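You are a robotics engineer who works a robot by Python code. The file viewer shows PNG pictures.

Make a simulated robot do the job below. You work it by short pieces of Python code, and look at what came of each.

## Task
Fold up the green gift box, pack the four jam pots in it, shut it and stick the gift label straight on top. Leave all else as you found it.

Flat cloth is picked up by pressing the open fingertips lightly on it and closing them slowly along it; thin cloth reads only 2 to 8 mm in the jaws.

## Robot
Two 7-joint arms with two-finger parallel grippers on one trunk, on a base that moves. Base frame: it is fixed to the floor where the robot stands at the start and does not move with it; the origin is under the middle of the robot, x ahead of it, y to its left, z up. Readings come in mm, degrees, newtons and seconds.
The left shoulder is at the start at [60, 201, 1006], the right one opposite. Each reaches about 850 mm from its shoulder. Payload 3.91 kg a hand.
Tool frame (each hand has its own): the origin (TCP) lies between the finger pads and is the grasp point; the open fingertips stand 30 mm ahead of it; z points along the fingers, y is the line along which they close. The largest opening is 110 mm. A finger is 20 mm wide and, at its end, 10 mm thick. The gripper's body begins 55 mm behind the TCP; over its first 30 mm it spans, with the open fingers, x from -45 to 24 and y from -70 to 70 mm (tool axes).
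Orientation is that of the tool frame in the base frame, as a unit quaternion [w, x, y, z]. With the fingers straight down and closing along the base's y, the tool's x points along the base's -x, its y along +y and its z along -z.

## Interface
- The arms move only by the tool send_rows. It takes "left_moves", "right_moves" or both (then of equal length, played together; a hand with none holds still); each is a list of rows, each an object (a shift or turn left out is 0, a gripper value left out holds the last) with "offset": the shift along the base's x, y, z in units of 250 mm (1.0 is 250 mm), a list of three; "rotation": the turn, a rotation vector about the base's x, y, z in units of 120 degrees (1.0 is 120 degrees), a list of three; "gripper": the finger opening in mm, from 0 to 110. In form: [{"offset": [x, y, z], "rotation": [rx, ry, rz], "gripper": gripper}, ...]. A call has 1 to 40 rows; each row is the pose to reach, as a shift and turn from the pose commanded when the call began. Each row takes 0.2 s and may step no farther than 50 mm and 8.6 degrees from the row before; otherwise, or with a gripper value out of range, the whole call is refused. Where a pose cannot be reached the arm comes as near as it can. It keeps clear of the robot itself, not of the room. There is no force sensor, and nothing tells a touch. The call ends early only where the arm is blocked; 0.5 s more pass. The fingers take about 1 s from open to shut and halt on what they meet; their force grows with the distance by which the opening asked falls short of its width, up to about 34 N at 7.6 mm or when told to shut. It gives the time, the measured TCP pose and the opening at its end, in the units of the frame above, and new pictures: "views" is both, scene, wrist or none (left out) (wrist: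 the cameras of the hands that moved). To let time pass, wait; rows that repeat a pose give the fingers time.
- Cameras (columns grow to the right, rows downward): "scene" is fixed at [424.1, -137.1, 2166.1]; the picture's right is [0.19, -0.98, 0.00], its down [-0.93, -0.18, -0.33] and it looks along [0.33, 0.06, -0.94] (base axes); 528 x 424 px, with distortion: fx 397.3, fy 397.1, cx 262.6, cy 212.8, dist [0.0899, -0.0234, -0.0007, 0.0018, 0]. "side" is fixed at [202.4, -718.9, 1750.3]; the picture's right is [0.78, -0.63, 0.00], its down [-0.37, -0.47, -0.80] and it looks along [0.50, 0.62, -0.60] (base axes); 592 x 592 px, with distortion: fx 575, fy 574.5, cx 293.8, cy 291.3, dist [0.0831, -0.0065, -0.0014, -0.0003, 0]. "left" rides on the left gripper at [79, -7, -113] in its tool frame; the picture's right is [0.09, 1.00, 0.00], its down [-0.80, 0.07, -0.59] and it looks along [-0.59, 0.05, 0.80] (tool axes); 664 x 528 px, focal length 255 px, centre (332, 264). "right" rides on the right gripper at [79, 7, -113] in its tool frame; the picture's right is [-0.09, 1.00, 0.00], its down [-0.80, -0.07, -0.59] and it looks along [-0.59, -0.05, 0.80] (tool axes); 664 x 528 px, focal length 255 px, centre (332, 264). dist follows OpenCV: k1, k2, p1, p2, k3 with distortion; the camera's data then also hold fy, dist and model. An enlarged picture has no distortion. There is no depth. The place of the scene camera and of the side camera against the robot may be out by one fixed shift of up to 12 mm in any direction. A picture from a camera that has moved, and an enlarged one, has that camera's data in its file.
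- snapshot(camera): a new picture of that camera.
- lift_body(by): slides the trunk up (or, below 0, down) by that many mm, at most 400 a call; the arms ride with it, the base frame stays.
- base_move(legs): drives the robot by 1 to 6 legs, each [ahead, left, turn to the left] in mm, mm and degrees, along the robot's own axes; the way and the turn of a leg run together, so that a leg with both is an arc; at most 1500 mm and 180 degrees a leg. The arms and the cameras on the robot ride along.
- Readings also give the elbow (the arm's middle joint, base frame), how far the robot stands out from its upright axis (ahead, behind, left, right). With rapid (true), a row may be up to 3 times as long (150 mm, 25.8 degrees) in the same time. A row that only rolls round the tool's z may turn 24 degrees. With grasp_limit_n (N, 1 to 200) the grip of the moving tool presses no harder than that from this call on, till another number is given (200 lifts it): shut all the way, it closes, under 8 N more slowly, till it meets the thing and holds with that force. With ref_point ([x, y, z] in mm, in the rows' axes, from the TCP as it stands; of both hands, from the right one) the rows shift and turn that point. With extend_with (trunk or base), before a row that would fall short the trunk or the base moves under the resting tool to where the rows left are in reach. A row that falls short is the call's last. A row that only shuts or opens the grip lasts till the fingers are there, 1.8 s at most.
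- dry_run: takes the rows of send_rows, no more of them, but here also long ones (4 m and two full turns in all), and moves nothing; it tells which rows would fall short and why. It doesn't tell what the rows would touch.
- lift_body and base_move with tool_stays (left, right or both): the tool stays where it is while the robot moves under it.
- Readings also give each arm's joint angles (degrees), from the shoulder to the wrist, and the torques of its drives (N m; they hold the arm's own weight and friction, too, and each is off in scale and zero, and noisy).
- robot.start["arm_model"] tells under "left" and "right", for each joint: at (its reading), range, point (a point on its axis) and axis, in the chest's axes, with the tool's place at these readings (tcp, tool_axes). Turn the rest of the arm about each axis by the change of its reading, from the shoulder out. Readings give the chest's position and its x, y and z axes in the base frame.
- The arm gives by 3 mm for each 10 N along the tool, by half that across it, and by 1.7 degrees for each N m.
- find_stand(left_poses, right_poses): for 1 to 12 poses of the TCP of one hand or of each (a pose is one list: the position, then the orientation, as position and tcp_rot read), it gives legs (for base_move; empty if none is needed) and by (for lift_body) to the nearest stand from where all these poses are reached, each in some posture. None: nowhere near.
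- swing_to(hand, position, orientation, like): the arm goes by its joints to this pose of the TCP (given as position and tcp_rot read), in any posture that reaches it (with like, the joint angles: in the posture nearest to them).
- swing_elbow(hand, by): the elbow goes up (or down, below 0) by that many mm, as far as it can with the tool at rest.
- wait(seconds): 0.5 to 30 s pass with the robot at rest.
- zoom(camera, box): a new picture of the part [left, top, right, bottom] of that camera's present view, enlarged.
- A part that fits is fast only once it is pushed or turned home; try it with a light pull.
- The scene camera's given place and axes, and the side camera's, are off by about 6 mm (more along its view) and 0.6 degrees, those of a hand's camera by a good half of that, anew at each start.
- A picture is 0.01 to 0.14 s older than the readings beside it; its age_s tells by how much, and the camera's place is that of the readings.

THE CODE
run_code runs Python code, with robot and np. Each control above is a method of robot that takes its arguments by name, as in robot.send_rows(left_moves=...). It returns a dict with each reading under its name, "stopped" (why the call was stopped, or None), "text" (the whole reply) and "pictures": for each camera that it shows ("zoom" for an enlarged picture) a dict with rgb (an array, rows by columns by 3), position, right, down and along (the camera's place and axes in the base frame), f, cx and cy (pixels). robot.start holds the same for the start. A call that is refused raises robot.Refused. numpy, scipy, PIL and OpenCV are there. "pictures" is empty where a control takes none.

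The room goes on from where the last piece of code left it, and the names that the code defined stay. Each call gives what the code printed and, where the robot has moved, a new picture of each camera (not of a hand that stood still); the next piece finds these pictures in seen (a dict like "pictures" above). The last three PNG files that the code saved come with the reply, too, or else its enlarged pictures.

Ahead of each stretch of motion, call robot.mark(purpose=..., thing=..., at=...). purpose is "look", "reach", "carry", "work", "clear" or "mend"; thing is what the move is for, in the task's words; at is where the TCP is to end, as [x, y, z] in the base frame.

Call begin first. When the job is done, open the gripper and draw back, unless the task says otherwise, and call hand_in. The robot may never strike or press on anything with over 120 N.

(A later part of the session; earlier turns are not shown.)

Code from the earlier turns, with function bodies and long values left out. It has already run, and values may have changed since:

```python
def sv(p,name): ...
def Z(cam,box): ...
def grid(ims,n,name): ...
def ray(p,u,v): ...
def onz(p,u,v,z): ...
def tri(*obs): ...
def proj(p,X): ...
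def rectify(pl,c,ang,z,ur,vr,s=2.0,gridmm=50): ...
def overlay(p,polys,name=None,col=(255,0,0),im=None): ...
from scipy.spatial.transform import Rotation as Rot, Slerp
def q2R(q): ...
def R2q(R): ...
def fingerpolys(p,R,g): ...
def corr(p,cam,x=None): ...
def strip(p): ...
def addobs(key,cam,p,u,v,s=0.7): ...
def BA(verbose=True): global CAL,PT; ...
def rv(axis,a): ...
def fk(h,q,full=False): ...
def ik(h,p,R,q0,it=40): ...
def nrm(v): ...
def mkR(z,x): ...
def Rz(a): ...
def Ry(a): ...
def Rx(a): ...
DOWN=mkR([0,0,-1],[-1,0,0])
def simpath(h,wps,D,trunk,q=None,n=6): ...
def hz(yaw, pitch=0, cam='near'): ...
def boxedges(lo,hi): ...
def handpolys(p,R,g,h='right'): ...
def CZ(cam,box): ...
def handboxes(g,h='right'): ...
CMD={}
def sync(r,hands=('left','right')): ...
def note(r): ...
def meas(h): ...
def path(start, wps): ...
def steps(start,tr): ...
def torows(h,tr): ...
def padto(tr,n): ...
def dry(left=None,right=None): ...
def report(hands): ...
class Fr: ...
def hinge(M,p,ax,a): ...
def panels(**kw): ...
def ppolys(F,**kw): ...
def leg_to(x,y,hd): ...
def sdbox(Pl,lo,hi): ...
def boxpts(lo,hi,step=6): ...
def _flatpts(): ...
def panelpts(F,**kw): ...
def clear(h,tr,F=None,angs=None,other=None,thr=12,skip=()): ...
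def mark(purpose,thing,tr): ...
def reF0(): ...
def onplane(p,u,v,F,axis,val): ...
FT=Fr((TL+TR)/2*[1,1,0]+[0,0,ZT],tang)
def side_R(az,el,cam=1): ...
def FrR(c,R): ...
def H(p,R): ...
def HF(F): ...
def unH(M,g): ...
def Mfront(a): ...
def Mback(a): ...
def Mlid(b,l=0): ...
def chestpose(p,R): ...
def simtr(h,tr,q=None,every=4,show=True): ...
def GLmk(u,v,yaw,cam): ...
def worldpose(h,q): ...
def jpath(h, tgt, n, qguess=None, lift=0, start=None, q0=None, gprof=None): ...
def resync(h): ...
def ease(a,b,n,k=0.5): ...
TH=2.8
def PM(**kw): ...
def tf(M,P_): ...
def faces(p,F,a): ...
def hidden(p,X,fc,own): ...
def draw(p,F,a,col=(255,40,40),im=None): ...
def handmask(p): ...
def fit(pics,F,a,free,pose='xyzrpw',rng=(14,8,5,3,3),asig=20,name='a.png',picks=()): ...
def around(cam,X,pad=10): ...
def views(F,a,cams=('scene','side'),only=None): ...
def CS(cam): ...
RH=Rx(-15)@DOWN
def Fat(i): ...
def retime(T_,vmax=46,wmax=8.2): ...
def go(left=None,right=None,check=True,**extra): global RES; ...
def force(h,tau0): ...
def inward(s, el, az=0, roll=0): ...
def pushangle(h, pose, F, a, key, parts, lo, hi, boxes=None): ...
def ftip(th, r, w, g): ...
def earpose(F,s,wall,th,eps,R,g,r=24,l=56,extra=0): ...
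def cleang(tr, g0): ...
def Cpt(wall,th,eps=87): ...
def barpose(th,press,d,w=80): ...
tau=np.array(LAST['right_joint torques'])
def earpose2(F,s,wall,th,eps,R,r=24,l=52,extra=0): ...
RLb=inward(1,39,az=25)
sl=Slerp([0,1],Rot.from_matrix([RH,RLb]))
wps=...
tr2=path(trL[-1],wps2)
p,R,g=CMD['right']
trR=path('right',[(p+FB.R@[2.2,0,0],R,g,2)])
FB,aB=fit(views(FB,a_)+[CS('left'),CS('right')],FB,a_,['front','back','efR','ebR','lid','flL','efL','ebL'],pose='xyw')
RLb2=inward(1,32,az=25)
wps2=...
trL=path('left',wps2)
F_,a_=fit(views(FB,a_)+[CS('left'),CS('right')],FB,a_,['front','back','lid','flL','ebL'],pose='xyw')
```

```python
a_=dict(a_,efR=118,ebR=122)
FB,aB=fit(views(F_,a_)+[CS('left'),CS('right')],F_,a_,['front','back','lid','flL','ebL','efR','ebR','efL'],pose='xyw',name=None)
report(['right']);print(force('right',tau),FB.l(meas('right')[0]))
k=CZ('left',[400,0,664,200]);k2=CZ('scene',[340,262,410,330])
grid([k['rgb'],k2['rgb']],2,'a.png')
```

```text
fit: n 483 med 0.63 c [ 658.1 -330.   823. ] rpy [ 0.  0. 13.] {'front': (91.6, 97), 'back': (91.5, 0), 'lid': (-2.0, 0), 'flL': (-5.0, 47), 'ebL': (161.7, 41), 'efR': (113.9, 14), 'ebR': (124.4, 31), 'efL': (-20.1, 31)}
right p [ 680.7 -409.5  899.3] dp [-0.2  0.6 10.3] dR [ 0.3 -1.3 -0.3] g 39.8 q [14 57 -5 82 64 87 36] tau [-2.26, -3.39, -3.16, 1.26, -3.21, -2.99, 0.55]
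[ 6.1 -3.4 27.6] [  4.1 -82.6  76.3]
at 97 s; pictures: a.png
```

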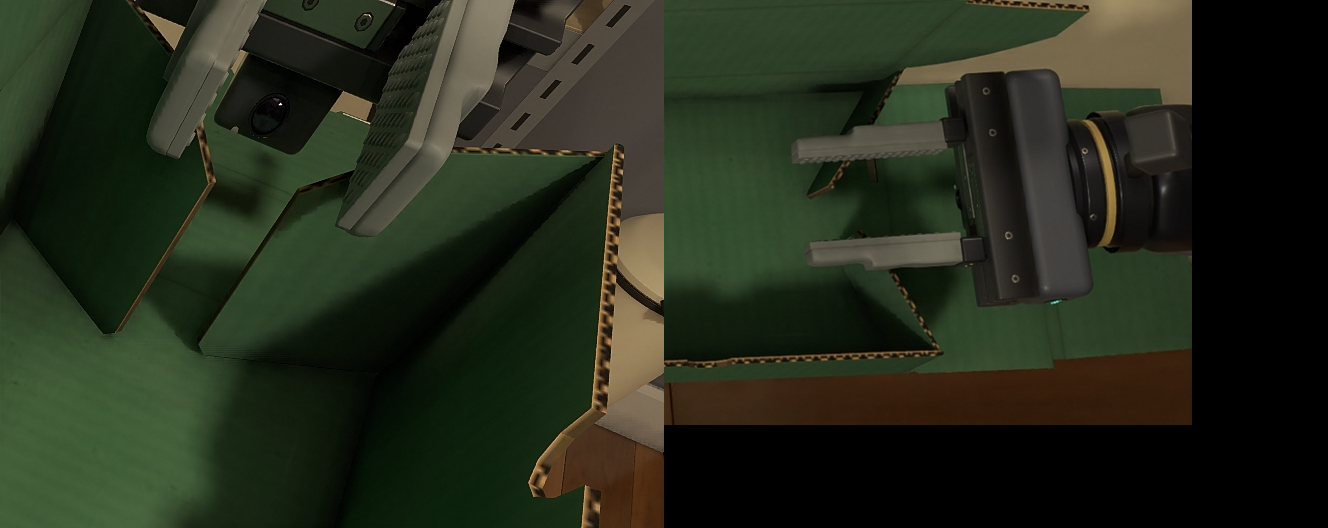

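```python
p,R,g=CMD['right'];trR=path('right',[(p+FB.R@[-1,-4,3.5],R,46.,3)]);trR=[t[:2]+(46.,) for t in trR]
trL=path('left',[earpose2(FB,1,'back',90,169,RLb2,r=26)+(3,)])
go(left=trL,right=trR);print(force('right',tau),FB.l(meas('right')[0]))
a_=dict(aB,ebL=168,back=89.5,front=89,efR=110,ebR=118)
FB,aB=fit(views(FB,a_)+[CS('left'),CS('right')],FB,a_,['front','back','lid','ebL','efR','ebR'],pose='xyw',name=None)
RLf=inward(1,36,az=0)
wps=[earpose2(FB,1,'back',89.5,e,R_,r=26)+(n,) for e,n,R_ in((130,3,RLb2),(90,3,inward(1,36,az=20)))]+[FB.tip([0,160,28],inward(1,36,az=12),0.,2),FB.tip([-70,205,30],inward(1,36,az=4),0.,3),FB.tip([-118,196,26],RLf,0.,3)]
trL=path('left',wps);clear('left',trL[6:],FB,dict(aB,ebL=86),thr=12)
```

```text
t 99.1 rows 3
left p [ 677.4 -235.2  855.5] dp [-1.3 -0.1  0.5] dR [ 0.1 -0.1  0.4] g 0.0 q [ 20  50  23 100  58  22  51] tau [-7.77, -9.69, 4.11, -3.45, 0.37, 0.45, 0.02]
right p [ 681.3 -410.3  899.2] dp [0.4 3.9 6.7] dR [ 0.4 -0.5  0.1] g 44.5 q [14 57 -5 82 64 88 37] tau [0.12, -8.15, -3.92, -1.32, -2.29, -2.1, 0.21]
[ 2.2  4.4 20.5] [  4.5 -83.5  76.2]
fit: n 474 med 0.65 c [ 658.1 -330.   823. ] rpy [ 0.  0. 13.] {'front': (88.5, 99), 'back': (91.5, 0), 'lid': (-1.9, 0), 'ebL': (167.7, 31), 'efR': (113.9, 19), 'ebR': (126.3, 32)}
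left near:
at 99 s; pictures: scene, right, left, side, 270_zoom.png, 271_zoom.png
```

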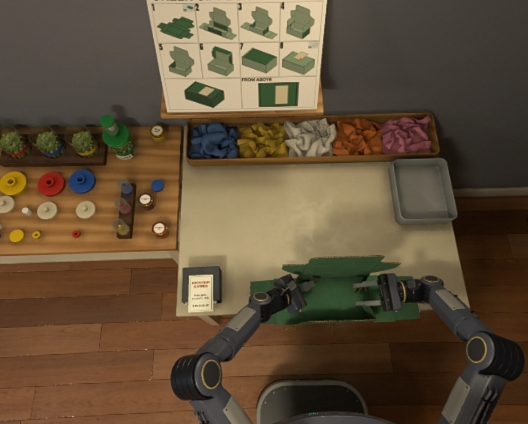

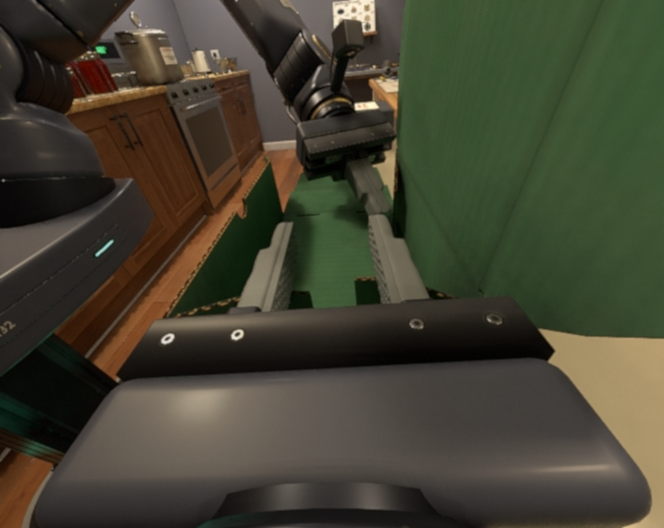

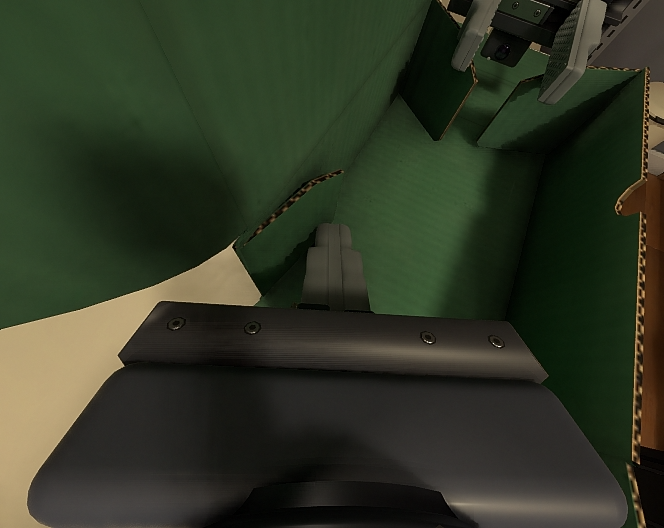

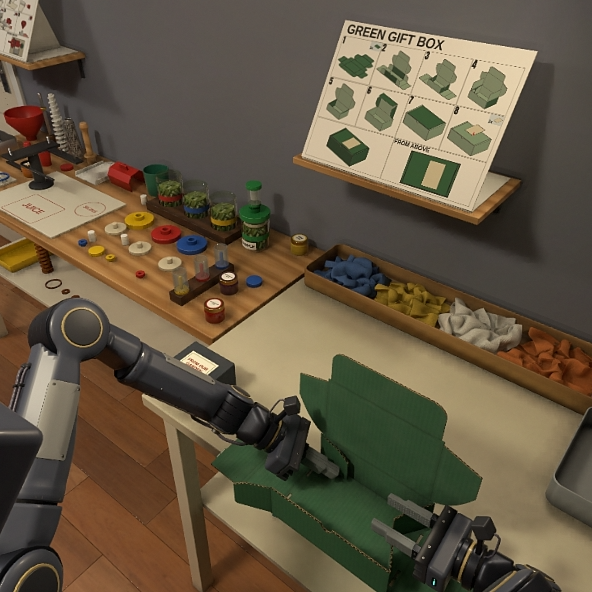

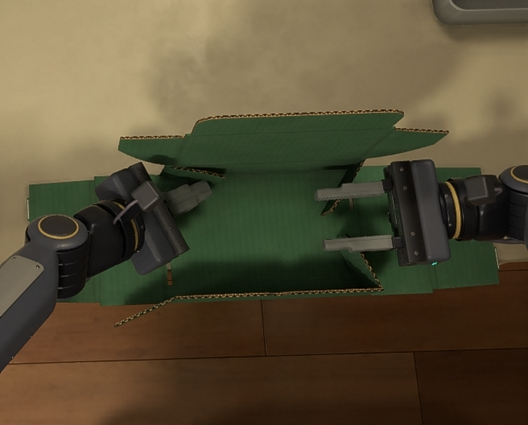

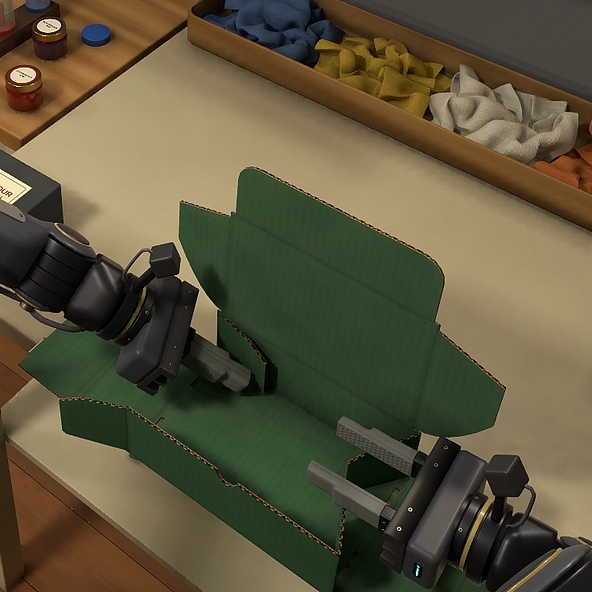

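```python
p,R,g=CMD['right'];trR=path('right',[(p+FB.R@[1.5,-3,4.5],R,46.,3)])
mark('reach','green gift box',trL);go(left=trL,right=trR);print(force('right',tau),FB.l(meas('right')[0]))
a_=dict(aB,ebL=87,back=89.5,front=88,efR=108,ebR=118)
FB,aB=fit(views(FB,a_)+[CS('left'),CS('right')],FB,a_,['front','back','lid','ebL','efL','efR','ebR'],pose='xyw')
```

```text
t 102.3 rows 14
left p [ 492.2 -143.9  864.4] dp [-1.3 -1.9 -2.2] dR [-0.1 -0.1  0.2] g 0.0 q [ 32  32   9 113  34  54  43] tau [-5.6, -7.92, 1.65, -3.07, 0.49, 0.45, 0.09]
right p [ 682.2 -412.5  901. ] dp [-0.8  4.3  4. ] dR [ 0.2 -0.   0.4] g 44.7 q [14 57 -5 82 64 88 38] tau [-1.8, -10.57, -1.62, -1.98, -1.31, -1.15, 0.01]
[ 1.8  2.1 14. ] [  4.9 -85.8  78. ]
fit: n 572 med 0.76 c [ 660.3 -330.2  823. ] rpy [ 0.   0.  11.9] {'front': (87.6, 66), 'back': (89.6, 0), 'lid': (-1.6, 0), 'ebL': (92.5, 63), 'efL': (-20.5, 32), 'efR': (108.4, 9), 'ebR': (122.1, 20)}
at 102 s; pictures: scene, right, left, side, a.png
```

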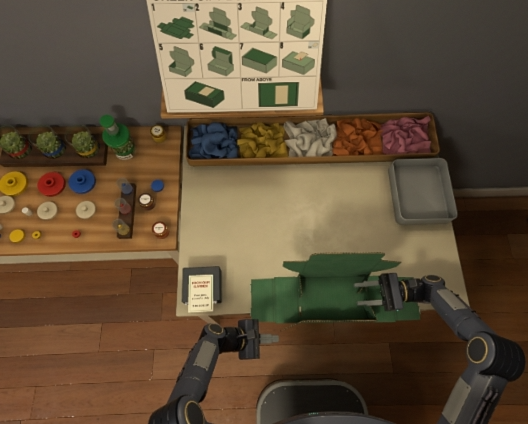

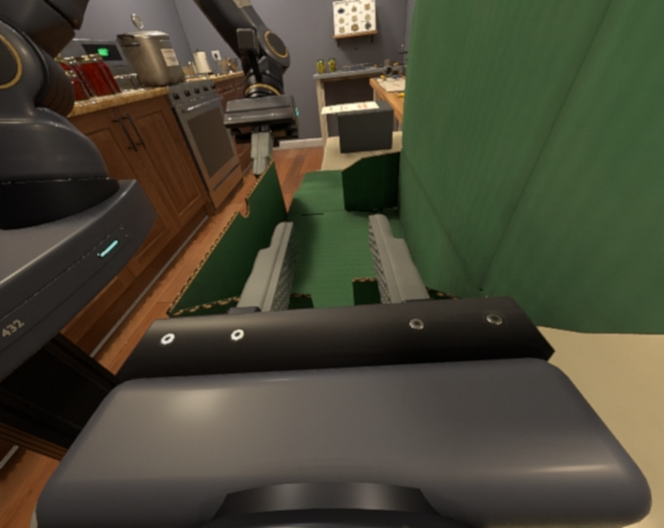

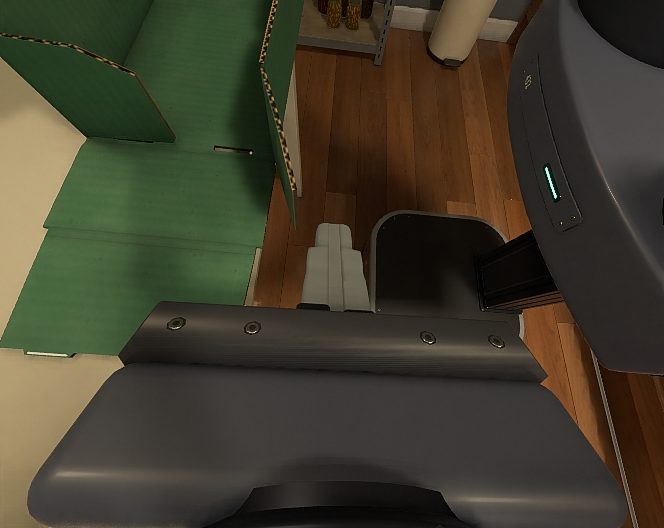

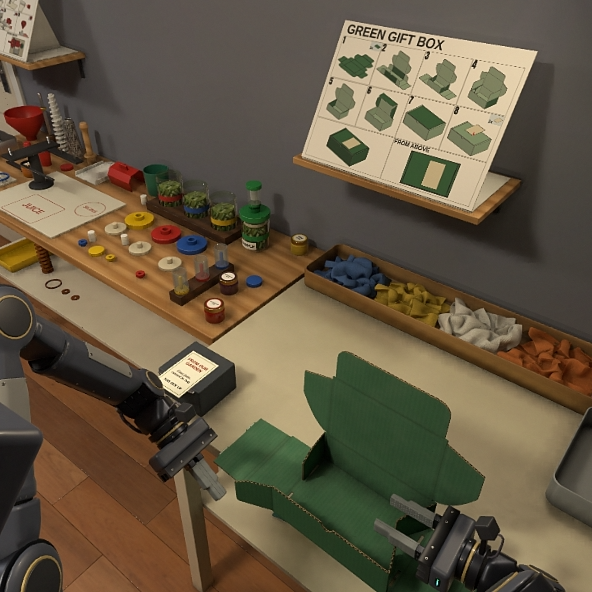

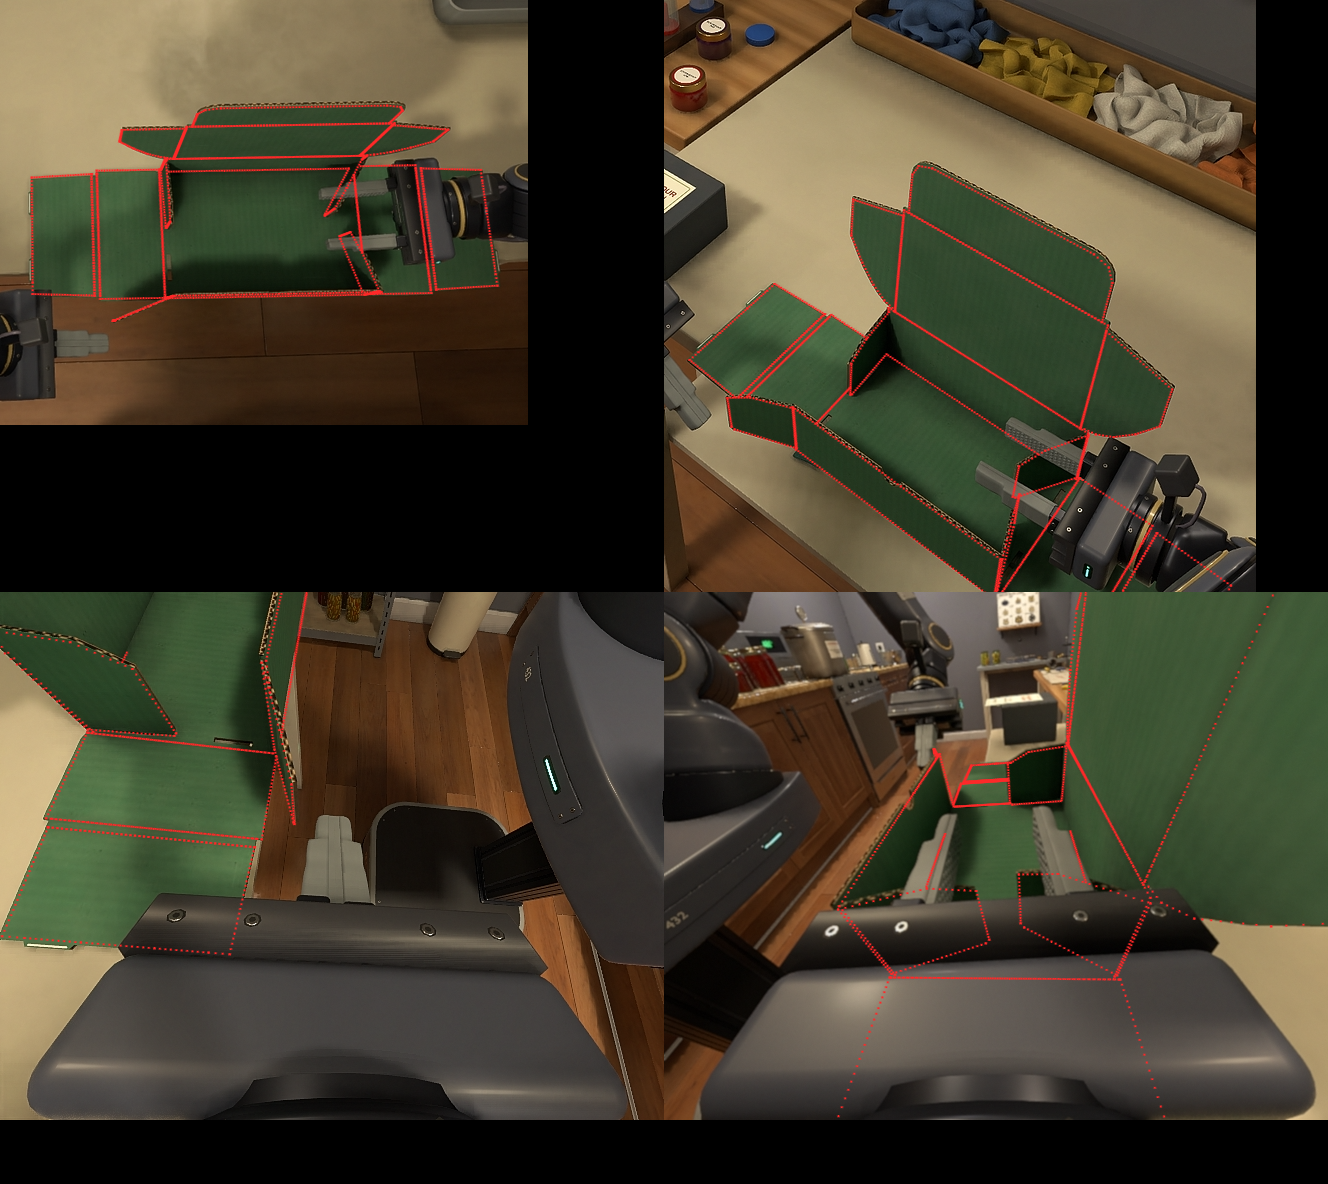

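```python
print(FT.l(FB.c))
p,R,g=CMD['right'];trR=path('right',[(p+FB.R@[0,0,-4],R,46.,2)])
wps2=[earpose2(FB,1,'front',88.5,e,RLf,r=27,l=l,extra=x)+(n,) for e,x,n,l in((-20,5,2,55),(20,0,3,55),(60,0,3,52),(98,0,3,50),(135,0,3,52),(166,0,4,54))]
trL=path('left',wps2)
print([pushangle('left',t,FB,aB,'efL',['efL'],-25,180) for t in trL]);clear('left',trL,FB,aB,other=('right',[CMD['right']]),thr=10,skip=('efL',))
mark('work','green gift box',trL);go(left=trL,right=trR);print(force('right',tau))
a_=dict(aB,efL=165)
F_,a_=fit(views(FB,a_)+[CS('left'),CS('right')],FB,a_,['front','back','ebL','efL','efR','ebR'],pose='xyw')
```

```text
[ 41.4 -40.6   2.8]
[None, np.float64(-18.0), np.float64(-3.0), np.float64(6.0), np.float64(19.5), np.float64(33.0), np.float64(45.0), np.float64(57.0), np.float64(72.0), np.float64(84.0), np.float64(97.5), np.float64(112.5), np.float64(123.0), np.float64(133.5), np.float64(141.0), np.float64(150.0), np.float64(160.5), np.float64(165.0)]
left near: midA-front 9@17, tipB-oL 9@3, tipA-oL 10@4, tipB-floor 10@17, tipA-floor 10@17
t 106.7 rows 18
left p [ 590.4 -251.5  858.7] dp [-0.7 -1.4  0.2] dR [-0.2 -0.1  0.6] g 0.0 q [ 16  44  14 103  37  43  55] tau [-6.17, -8.56, 2.49, -2.75, 0.4, 0.34, -0.01]
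right p [ 682.  -412.6  900.5] dp [-1.   4.2  7.5] dR [ 0.4 -0.1  0.2] g 44.6 q [14 57 -5 82 64 88 38] tau [-0.65, -8.31, -3.26, -0.79, -2.15, -2.18, 0.0]
[ 3.   3.  19.7]
fit: n 441 med 0.49 c [ 659.3 -331.5  823. ] rpy [ 0.   0.  12.2] {'front': (88.9, 73), 'back': (89.7, 0), 'ebL': (91.9, 54), 'efL': (166.5, 13), 'efR': (110.9, 10), 'ebR': (123.1, 28)}
at 107 s; pictures: scene, right, left, side, a.png
```

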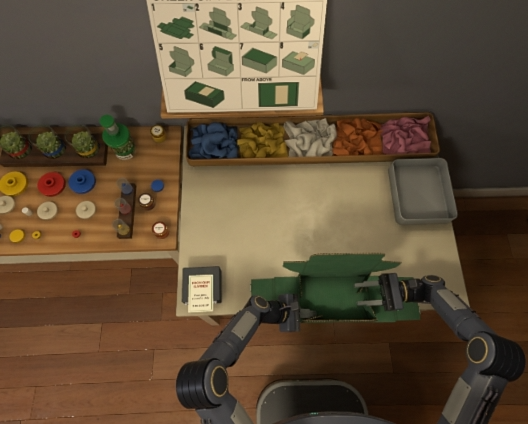

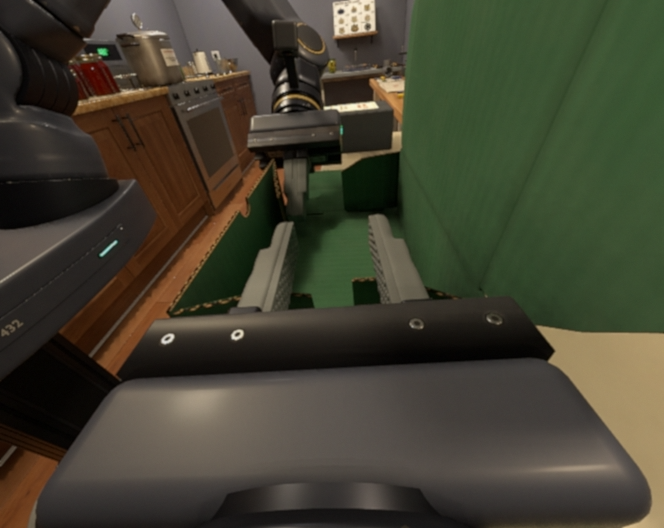

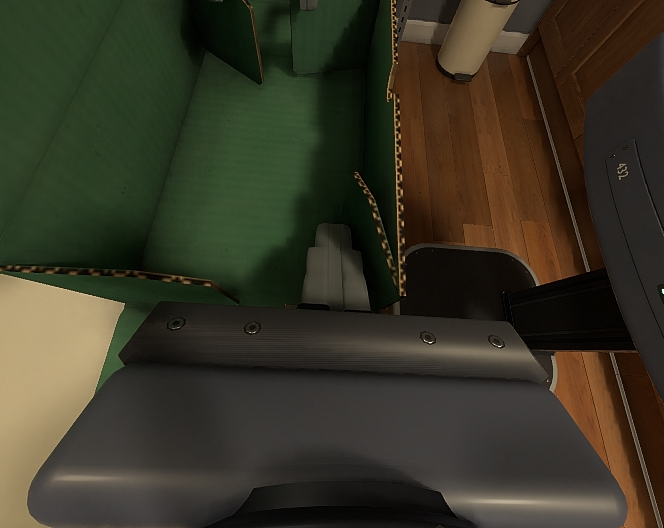

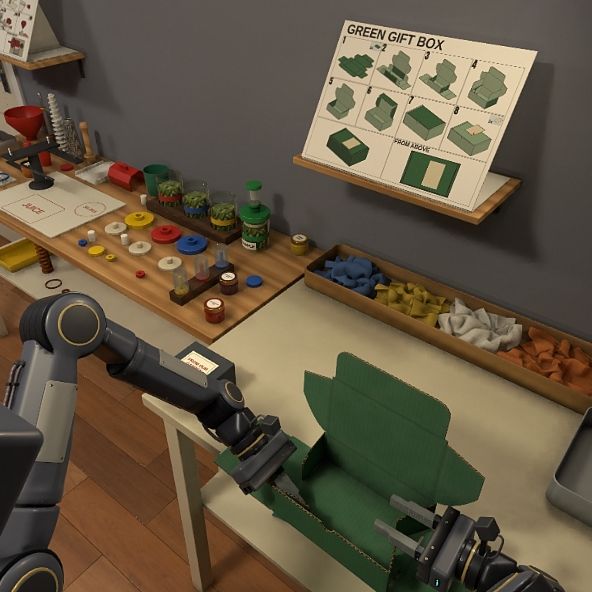

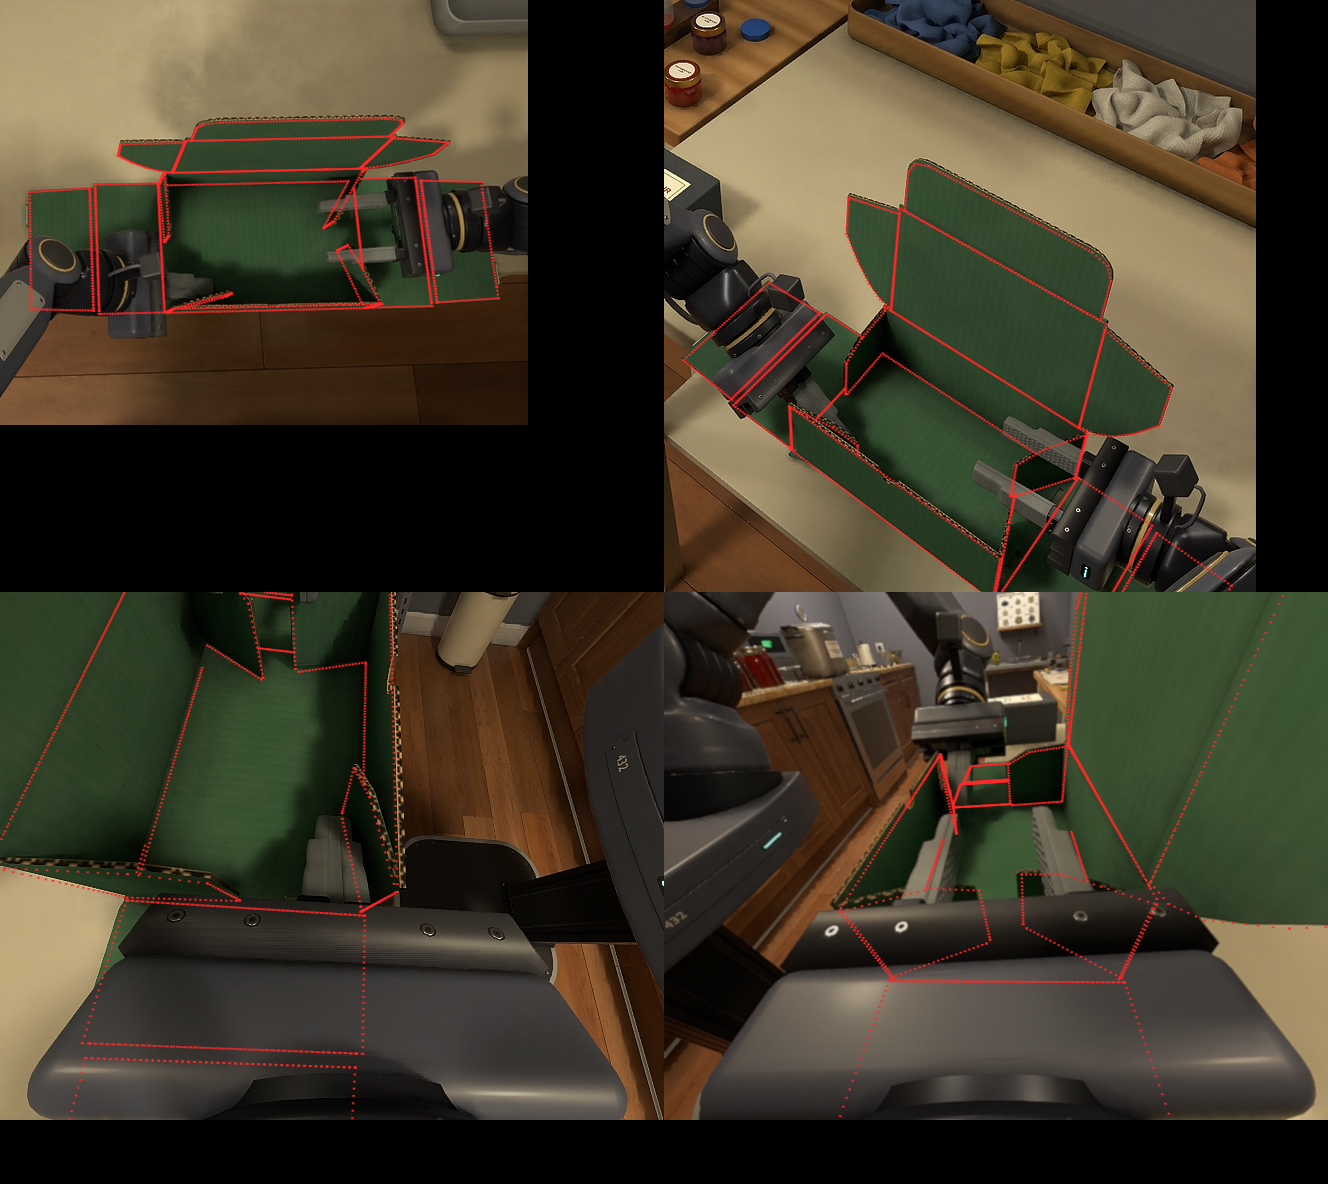

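```python
FB,aB=F_,dict(a_,efL=87)
def rollR(s,rho,pitch=0): return Ry(-pitch)@Rx(-s*rho)@DOWN
def wallpt(s,tho,psi,ri,u,off=0):
    n='L' if s>0 else 'R';M=PM(**{'o'+n:tho,'r'+n:psi/2,'i'+n:psi/2})['i'+n];return tf(M,[u,s*(199.5+ri),-TH-off])
def leadpose(F,s,X,R,g,edge):
    # edge 1: outer corner of the leading finger's tip at X; edge 0: its pad's edge
    return F.tip(X,R,g,0,[0,-s*(g/2+edge*8.5),30-edge*1.0])[:3]
def rollplan(F,s,u0,u1):
    W_=[]
    R0=rollR(s,45,18);X0=np.array([u0,s*259.,-17.])
    W_.append(leadpose(F,s,X0+[0,s*10,-6],R0,0.,1)+(0,))
    W_.append(leadpose(F,s,X0+[0,-s*1,14],R0,0.,1)+(3,))
    for tho,psi,ri,rho,pit,f,g,edge,n in((18,2,52,45,12,0.15,0,1,3),(42,8,50,45,5,0.6,0,1,3),(66,20,48,42,0,1,24,1,3),(84,42,46,38,0,1,44,1,3),(88,66,45,35,0,1,48,0.4,3)):
        W_.append(leadpose(F,s,wallpt(s,tho,psi,ri,u0+(u1-u0)*f),rollR(s,rho,pit),float(g),edge)+(n,))
    return W_
print(FT.l(FB.w([-55,260,0])))
WL=rollplan(FB,1,-56,-15)
sl=Slerp([0,1],Rot.from_matrix([RLf,rollR(1,45,18)]))
wps=[earpose2(FB,1,'front',88.5,e,RLf,r=27,l=52)+(n,) for e,n in((128,3),(88,3))]+[FB.tip([-40,190,34],sl(0.25).as_matrix(),0.,3),FB.tip([-62,275,22],sl(0.7).as_matrix(),0.,5),FB.tip([-60,290,-12],sl(0.97).as_matrix(),0.,4),WL[0][:3]+(2,)]
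trL=path('left',wps);print(steps('left',trL));clear('left',trL[6:],FB,aB,thr=14)
tr2=path(trL[-1],WL[1:]);clear('left',tr2,FB,aB,thr=14,skip=('oL','iL','rL'),other=('right',[CMD['right']]))
simtr('left',trL+tr2,every=5);dry(left=trL+tr2)
```

```text
[-13.4 218.6   2.8]
(np.float64(26.1), np.float64(10.7))
left near: body-table -1@13, tipA-table 1@13, tipB-table 3@13, midA-table 4@13, midB-table 7@13, block-disp 7@13, midB-iL 8@13, tipB-iL 10@10, body-disp 13@13
left near: tipA-table 1@2, body-table 2@0, tipB-table 3@2, midA-table 4@0, tipA-efL 4@17, midB-table 7@0, body-disp 8@5, block-disp 9@0
  left 0 [ 15  45  13 101  36  44  56] err 0
  left 5 [19 45 11 95 33 52 56] err 0
  left 10 [34 36 17 99 21 55 13] err 0
  left 15 [ 51  37  27 101  16  50 -35] err 0
  left 20 [ 53  42  31 102  13  42 -50] err 0
  left 25 [ 46  35  29 101  14  50 -37] err 0
  left 30 [ 28  33  26  91  10  61 -11] err 0
  left 35 [14 35 24 92  4 53  3] err 0
  left 37 [11 36 22 93  2 51  5] err 0
left 38 rows, max step (np.float64(26.1), np.float64(10.7))
every row is in reach
at 107 s; pictures: scene, side
```

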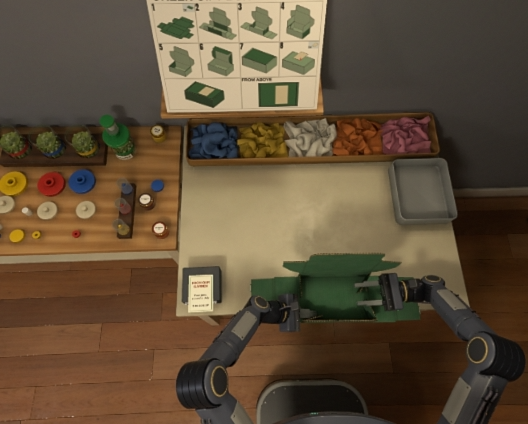

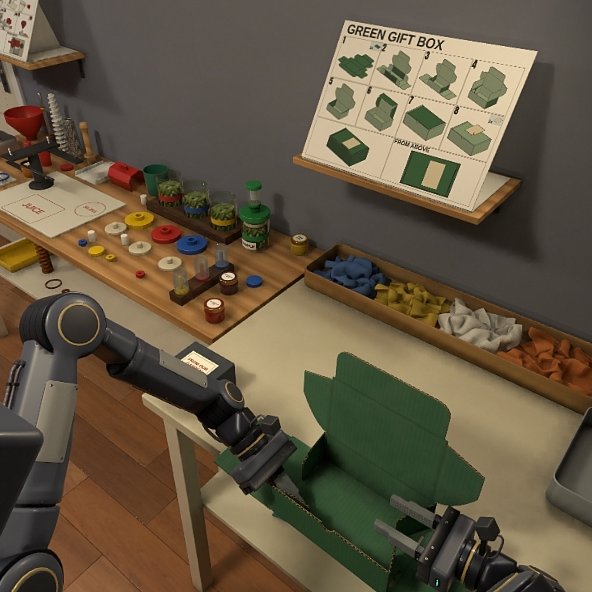

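```python
def rollplan(F,s,u0,u1):
    W_=[]
    R0=rollR(s,45,25);X0=np.array([u0,s*259.,-17.])
    W_.append(leadpose(F,s,X0+[-1,s*6,-5],R0,0.,1)+(0,))
    W_.append(leadpose(F,s,X0+[0,-s*1,14],R0,0.,1)+(3,))
    for tho,psi,ri,rho,pit,f,g,edge,n in((18,2,52,45,17,0.2,0,1,3),(42,8,50,45,7,0.62,0,1,3),(66,20,48,42,0,1,24,1,3),(84,42,46,38,0,1,44,1,3),(88,66,45,35,0,1,48,0.4,3)):
        W_.append(leadpose(F,s,wallpt(s,tho,psi,ri,u0+(u1-u0)*f),rollR(s,rho,pit),float(g),edge)+(n,))
    return W_
WL=rollplan(FB,1,-58,-15)
sl=Slerp([0,1],Rot.from_matrix([RLf,rollR(1,45,25)]))
wps=[earpose2(FB,1,'front',88.5,e,RLf,r=27,l=52)+(n,) for e,n in((128,3),(88,3))]+[FB.tip([-48,190,34],sl(0.25).as_matrix(),0.,3),FB.tip([-72,272,24],sl(0.72).as_matrix(),0.,6),FB.tip([-68,288,-12],sl(0.97).as_matrix(),0.,4),WL[0][:3]+(2,)]
trL=path('left',wps);clear('left',trL[6:],FB,aB,thr=14)
tr2=path(trL[-1],WL[1:]);clear('left',tr2,FB,aB,thr=10,skip=('oL','iL','rL'))
mark('reach','green gift box',trL);go(left=trL)
FB,aB=fit(views(FB,aB)+[CS('left'),CS('right')],FB,aB,['front','back','ebL','efL','efR','ebR','oL'],pose='xyw')
```

```text
left near: body-table 2@14, tipA-table 2@14, midB-iL 4@14, tipB-table 5@14, midA-table 7@14, tipB-iL 7@14, midB-table 11@14
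left near: tipA-table 1@2, tipA-efL 4@17, tipB-table 4@2, body-table 6@0, midA-table 7@1
t 111.9 rows 23
left p [534.9 -60.2 812.1] dp [ 0.7  0.  -2. ] dR [-0.4 -0.2 -0.3] g 0.0 q [ 59  44  35 106  16  36 -60] tau [-5.27, -8.67, 3.24, -2.45, 0.46, 0.15, 0.07]
fit: n 565 med 0.81 c [ 659.8 -331.2  823. ] rpy [ 0.  0. 12.] {'front': (88.3, 67), 'back': (90.0, 0), 'ebL': (91.7, 38), 'efL': (85.0, 27), 'efR': (109.9, 10), 'ebR': (122.9, 19), 'oL': (0.6, 55)}
at 112 s; pictures: scene, left, side, a.png
```

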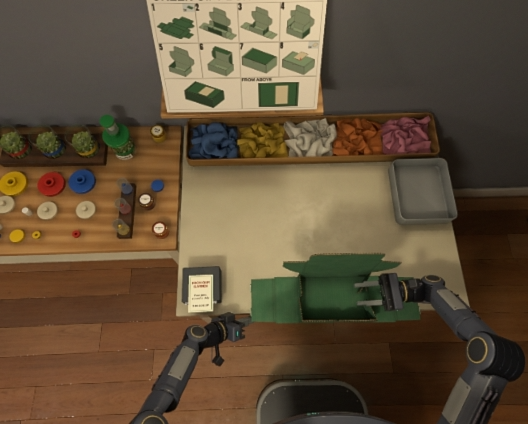

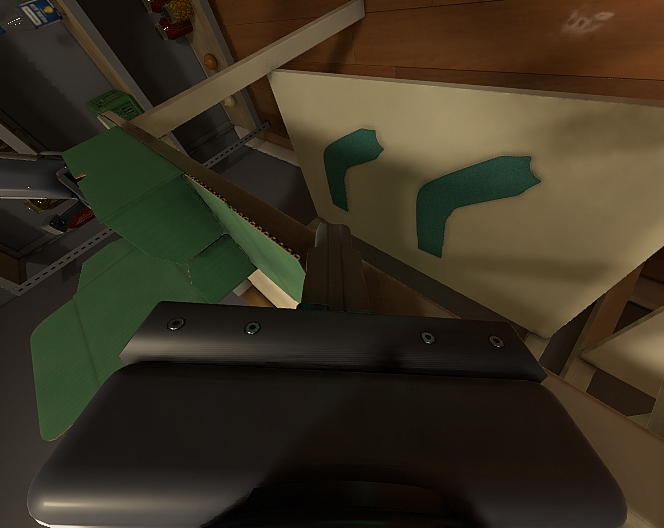

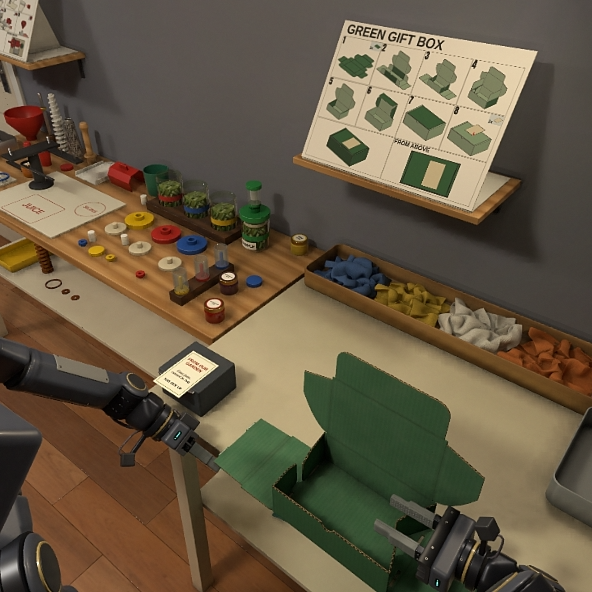

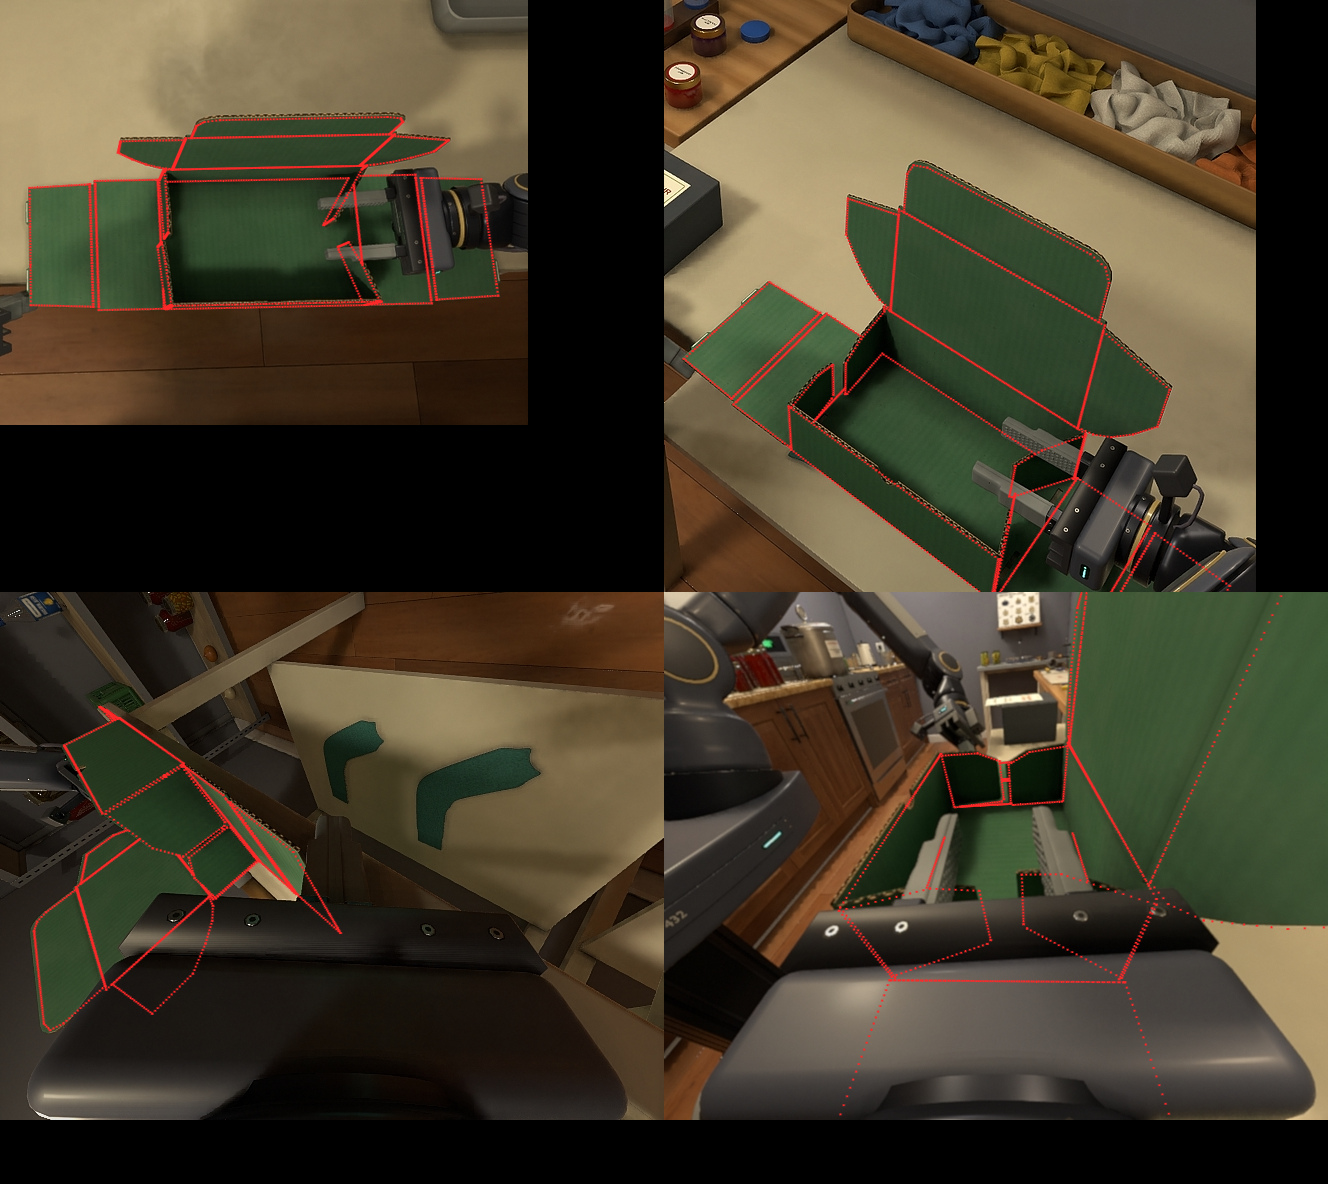

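```python
WL=rollplan(FB,1,-59.5,-15)
trL=path('left',WL[1:5]);trL=cleang(trL,0.)
clear('left',trL,FB,aB,thr=8,skip=('oL','iL','rL'))
mark('work','green gift box',trL);go(left=trL);print(force('right',tau))
a_=dict(aB,oL=66,rL=10,iL=10,efL=88)
F_,a_=fit(views(FB,a_)+[CS('left'),CS('right')],FB,a_,['front','back','oL','rL','iL'],pose='xyzrw',rng=(22,14,8,5,3,3))
```

```text
left near: tipA-table 2@2, tipB-table 5@2, body-table 6@0, midA-table 7@1
t 114.7 rows 12
left p [ 604.3 -148.   953.2] dp [-1.5  1.2  0.7] dR [-0.1 -0.1 -0.1] g 24.0 q [25 33 26 90 10 60 -8] tau [-6.56, -8.49, 3.47, -4.63, 0.82, -0.19, 0.04]
[ 7.1  1.4 18.8]
fit: n 616 med 0.63 c [ 666.1 -333.   824.9] rpy [-0.1 -0.   8.4] {'front': (89.0, 99), 'back': (90.6, 0), 'oL': (70.0, 66), 'rL': (15.8, 0), 'iL': (-4.7, 90)}
at 115 s; pictures: scene, right, left, side, a.png
```

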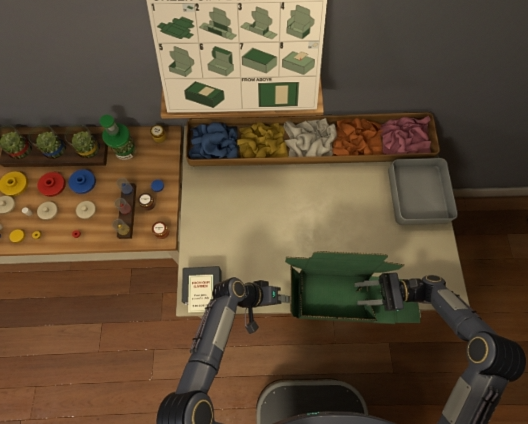

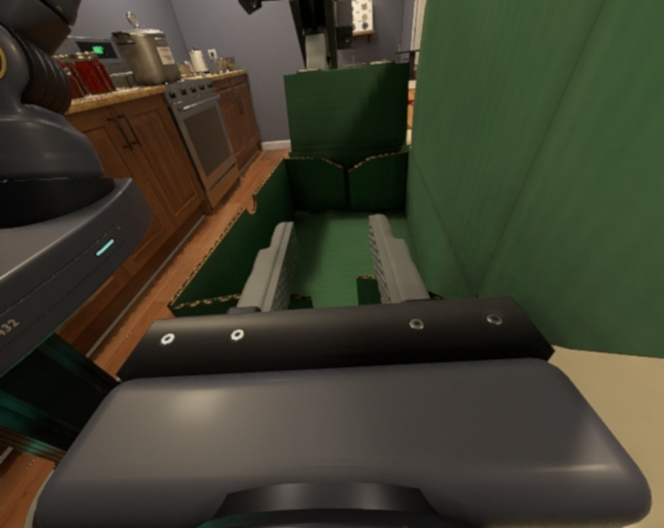

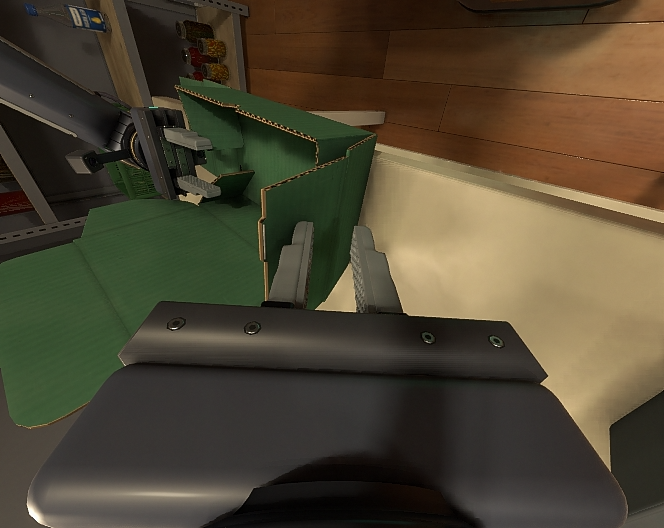

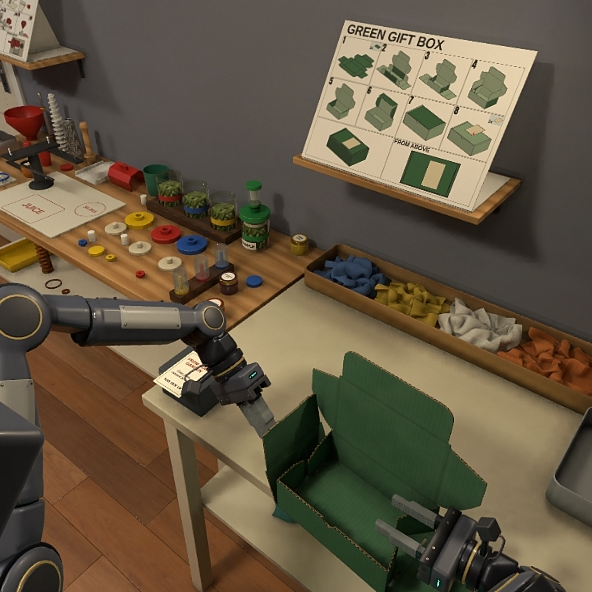

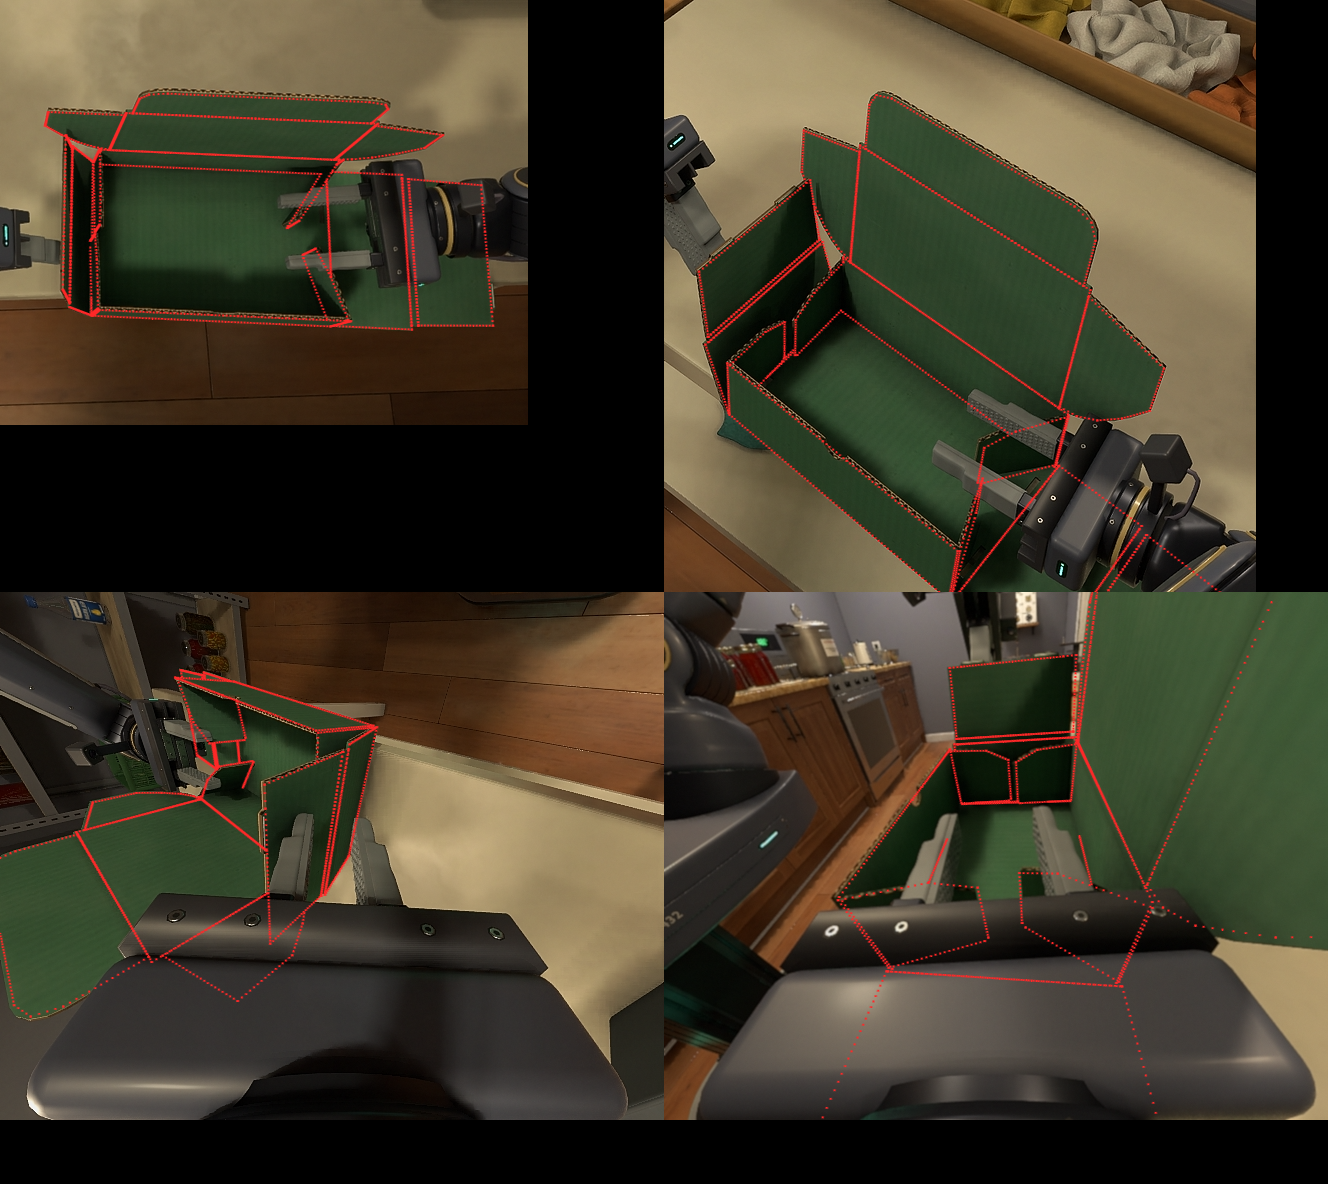

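```python
FB=Fr([F_.c[0],F_.c[1],823.0],F_.ang);aB=dict(a_)
resync('left');p,R,g=meas('left')
Xc=FB.l(p+R@[0,-(g/2+8.5),29]);print(Xc, tf(np.linalg.inv(PM(**aB)['iL']),Xc))
uF=Xc[0]
wps=[leadpose(FB,1,wallpt(1,tho,psi,ri,uF),rollR(1,rho),float(g),edge)+(n,) for tho,psi,ri,rho,g,edge,n in((84,28,47,40,36,1,3),(89,55,45,37,45,0.8,3),(90,80,44,35,50,0,3))]
trL=cleang(path('left',wps),24.)
for t in trL: print(FB.l(t[0]+t[1]@[0,-t[2]/2,30]),FB.l(t[0]+t[1]@[0,t[2]/2,30]),t[2])
go(left=trL);print(force('right',tau))
a_=dict(aB,oL=89,rL=40,iL=40,efL=90,ebL=91)
F_,a_=fit(views(FB,a_)+[CS('left'),CS('right')],FB,a_,['front','back','oL','rL','iL','efR','ebR'],pose='xyw',rng=(22,14,8,5,3,3))
```

```text
[-32.1 157.4 122.4] [-32.1 247.5  -7.7]
[-32.4 151.3 115.6] [-33.1 169.2  99.7] 24.0
[-32.2 130.7 117.5] [-32.5 154.7  96.7] 31.720634920634918
[-32.1 114.  118. ] [-32.1 141.6  94.9] 36.0
[-32.  102.7 115.2] [-32.  133.3  90.4] 39.38095238095238
[-32.1  94.2 108. ] [-32.1 125.3  83.8] 39.38095238095238
[-32.1  85.3 102.8] [-32.1 121.2  75.7] 45.0
[-32.1  79.7  96.4] [-32.1 116.   69.9] 45.0
[-32.1  75.   90.3] [-32.1 111.6  64.2] 45.0
[-32.1  70.2  88.1] [-32.1 111.2  59.4] 50.0
STOPPED None
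time_s: 117.0
left_position: [618.5, -224.6, 934.9]
left_tcp_rot: [0.02, -0.075, 0.952, -0.295]
left_opening: 49.3
left_joint angles: [9.8, 37.1, 21.5, 91.1, 1.9, 54.1, 3.7]
left_joint torques: [-9.33, 2.3, 0.45, 2.11, 0.04, -1.53, -0.05]
left_elbow: [336.7, -35.8, 1247.4]
right_position: [683.5, -414.9, 900.9]
right_tcp_rot: [-0.543, 0.442, 0.575, 0.424]
right_opening: 45.6
right_joint angles: [14.3, 57.0, -5.4, 81.3, 63.6, 88.1, 37.9]
right_joint torques: [-3.38, -7.48, -1.82, 1.53, -2.98, -1.06, 0.09]
right_elbow: [543.8, -658.8, 1155.9]
left joints allow a turn about the tool's z of: [220.0, -200.0]
trunk travel left (down, up): [-450.0, 140.0]
robot x, y, heading: [149.2, -412.6, 12.2]
stands out: [581.0, 287.0, 404.0, 391.0]
chest position: [150.0, -407.9, 1006.8]
chest axes: [[0.9772, 0.2125, 0.0005], [-0.2125, 0.9772, -0.0014], [-0.0008, 0.0012, 1.0]]
left p [ 618.5 -224.6  934.9] dp [-0.1  6.3 13.6] dR [0.5 0.4 0.5] g 49.3 q [10 37 22 91  2 54  4] tau [-9.33, 2.3, 0.45, 2.11, 0.04, -1.53, -0.05]
Traceback (most recent call last):
  File "code66", line 8, in <module>
    go(left=trL);print(force('right',tau))
    ~~^^^^^^^^^^
  File "code38", line 27, in go
    print('STOPPED',r['stopped']);print(r['text']);report(T_);raise RuntimeError('stopped')
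                                                              ^^^^^^^^^^^^^^^^^^^^^^^^^^^^^
RuntimeError: stopped
at 117 s; pictures: scene, left, side
```

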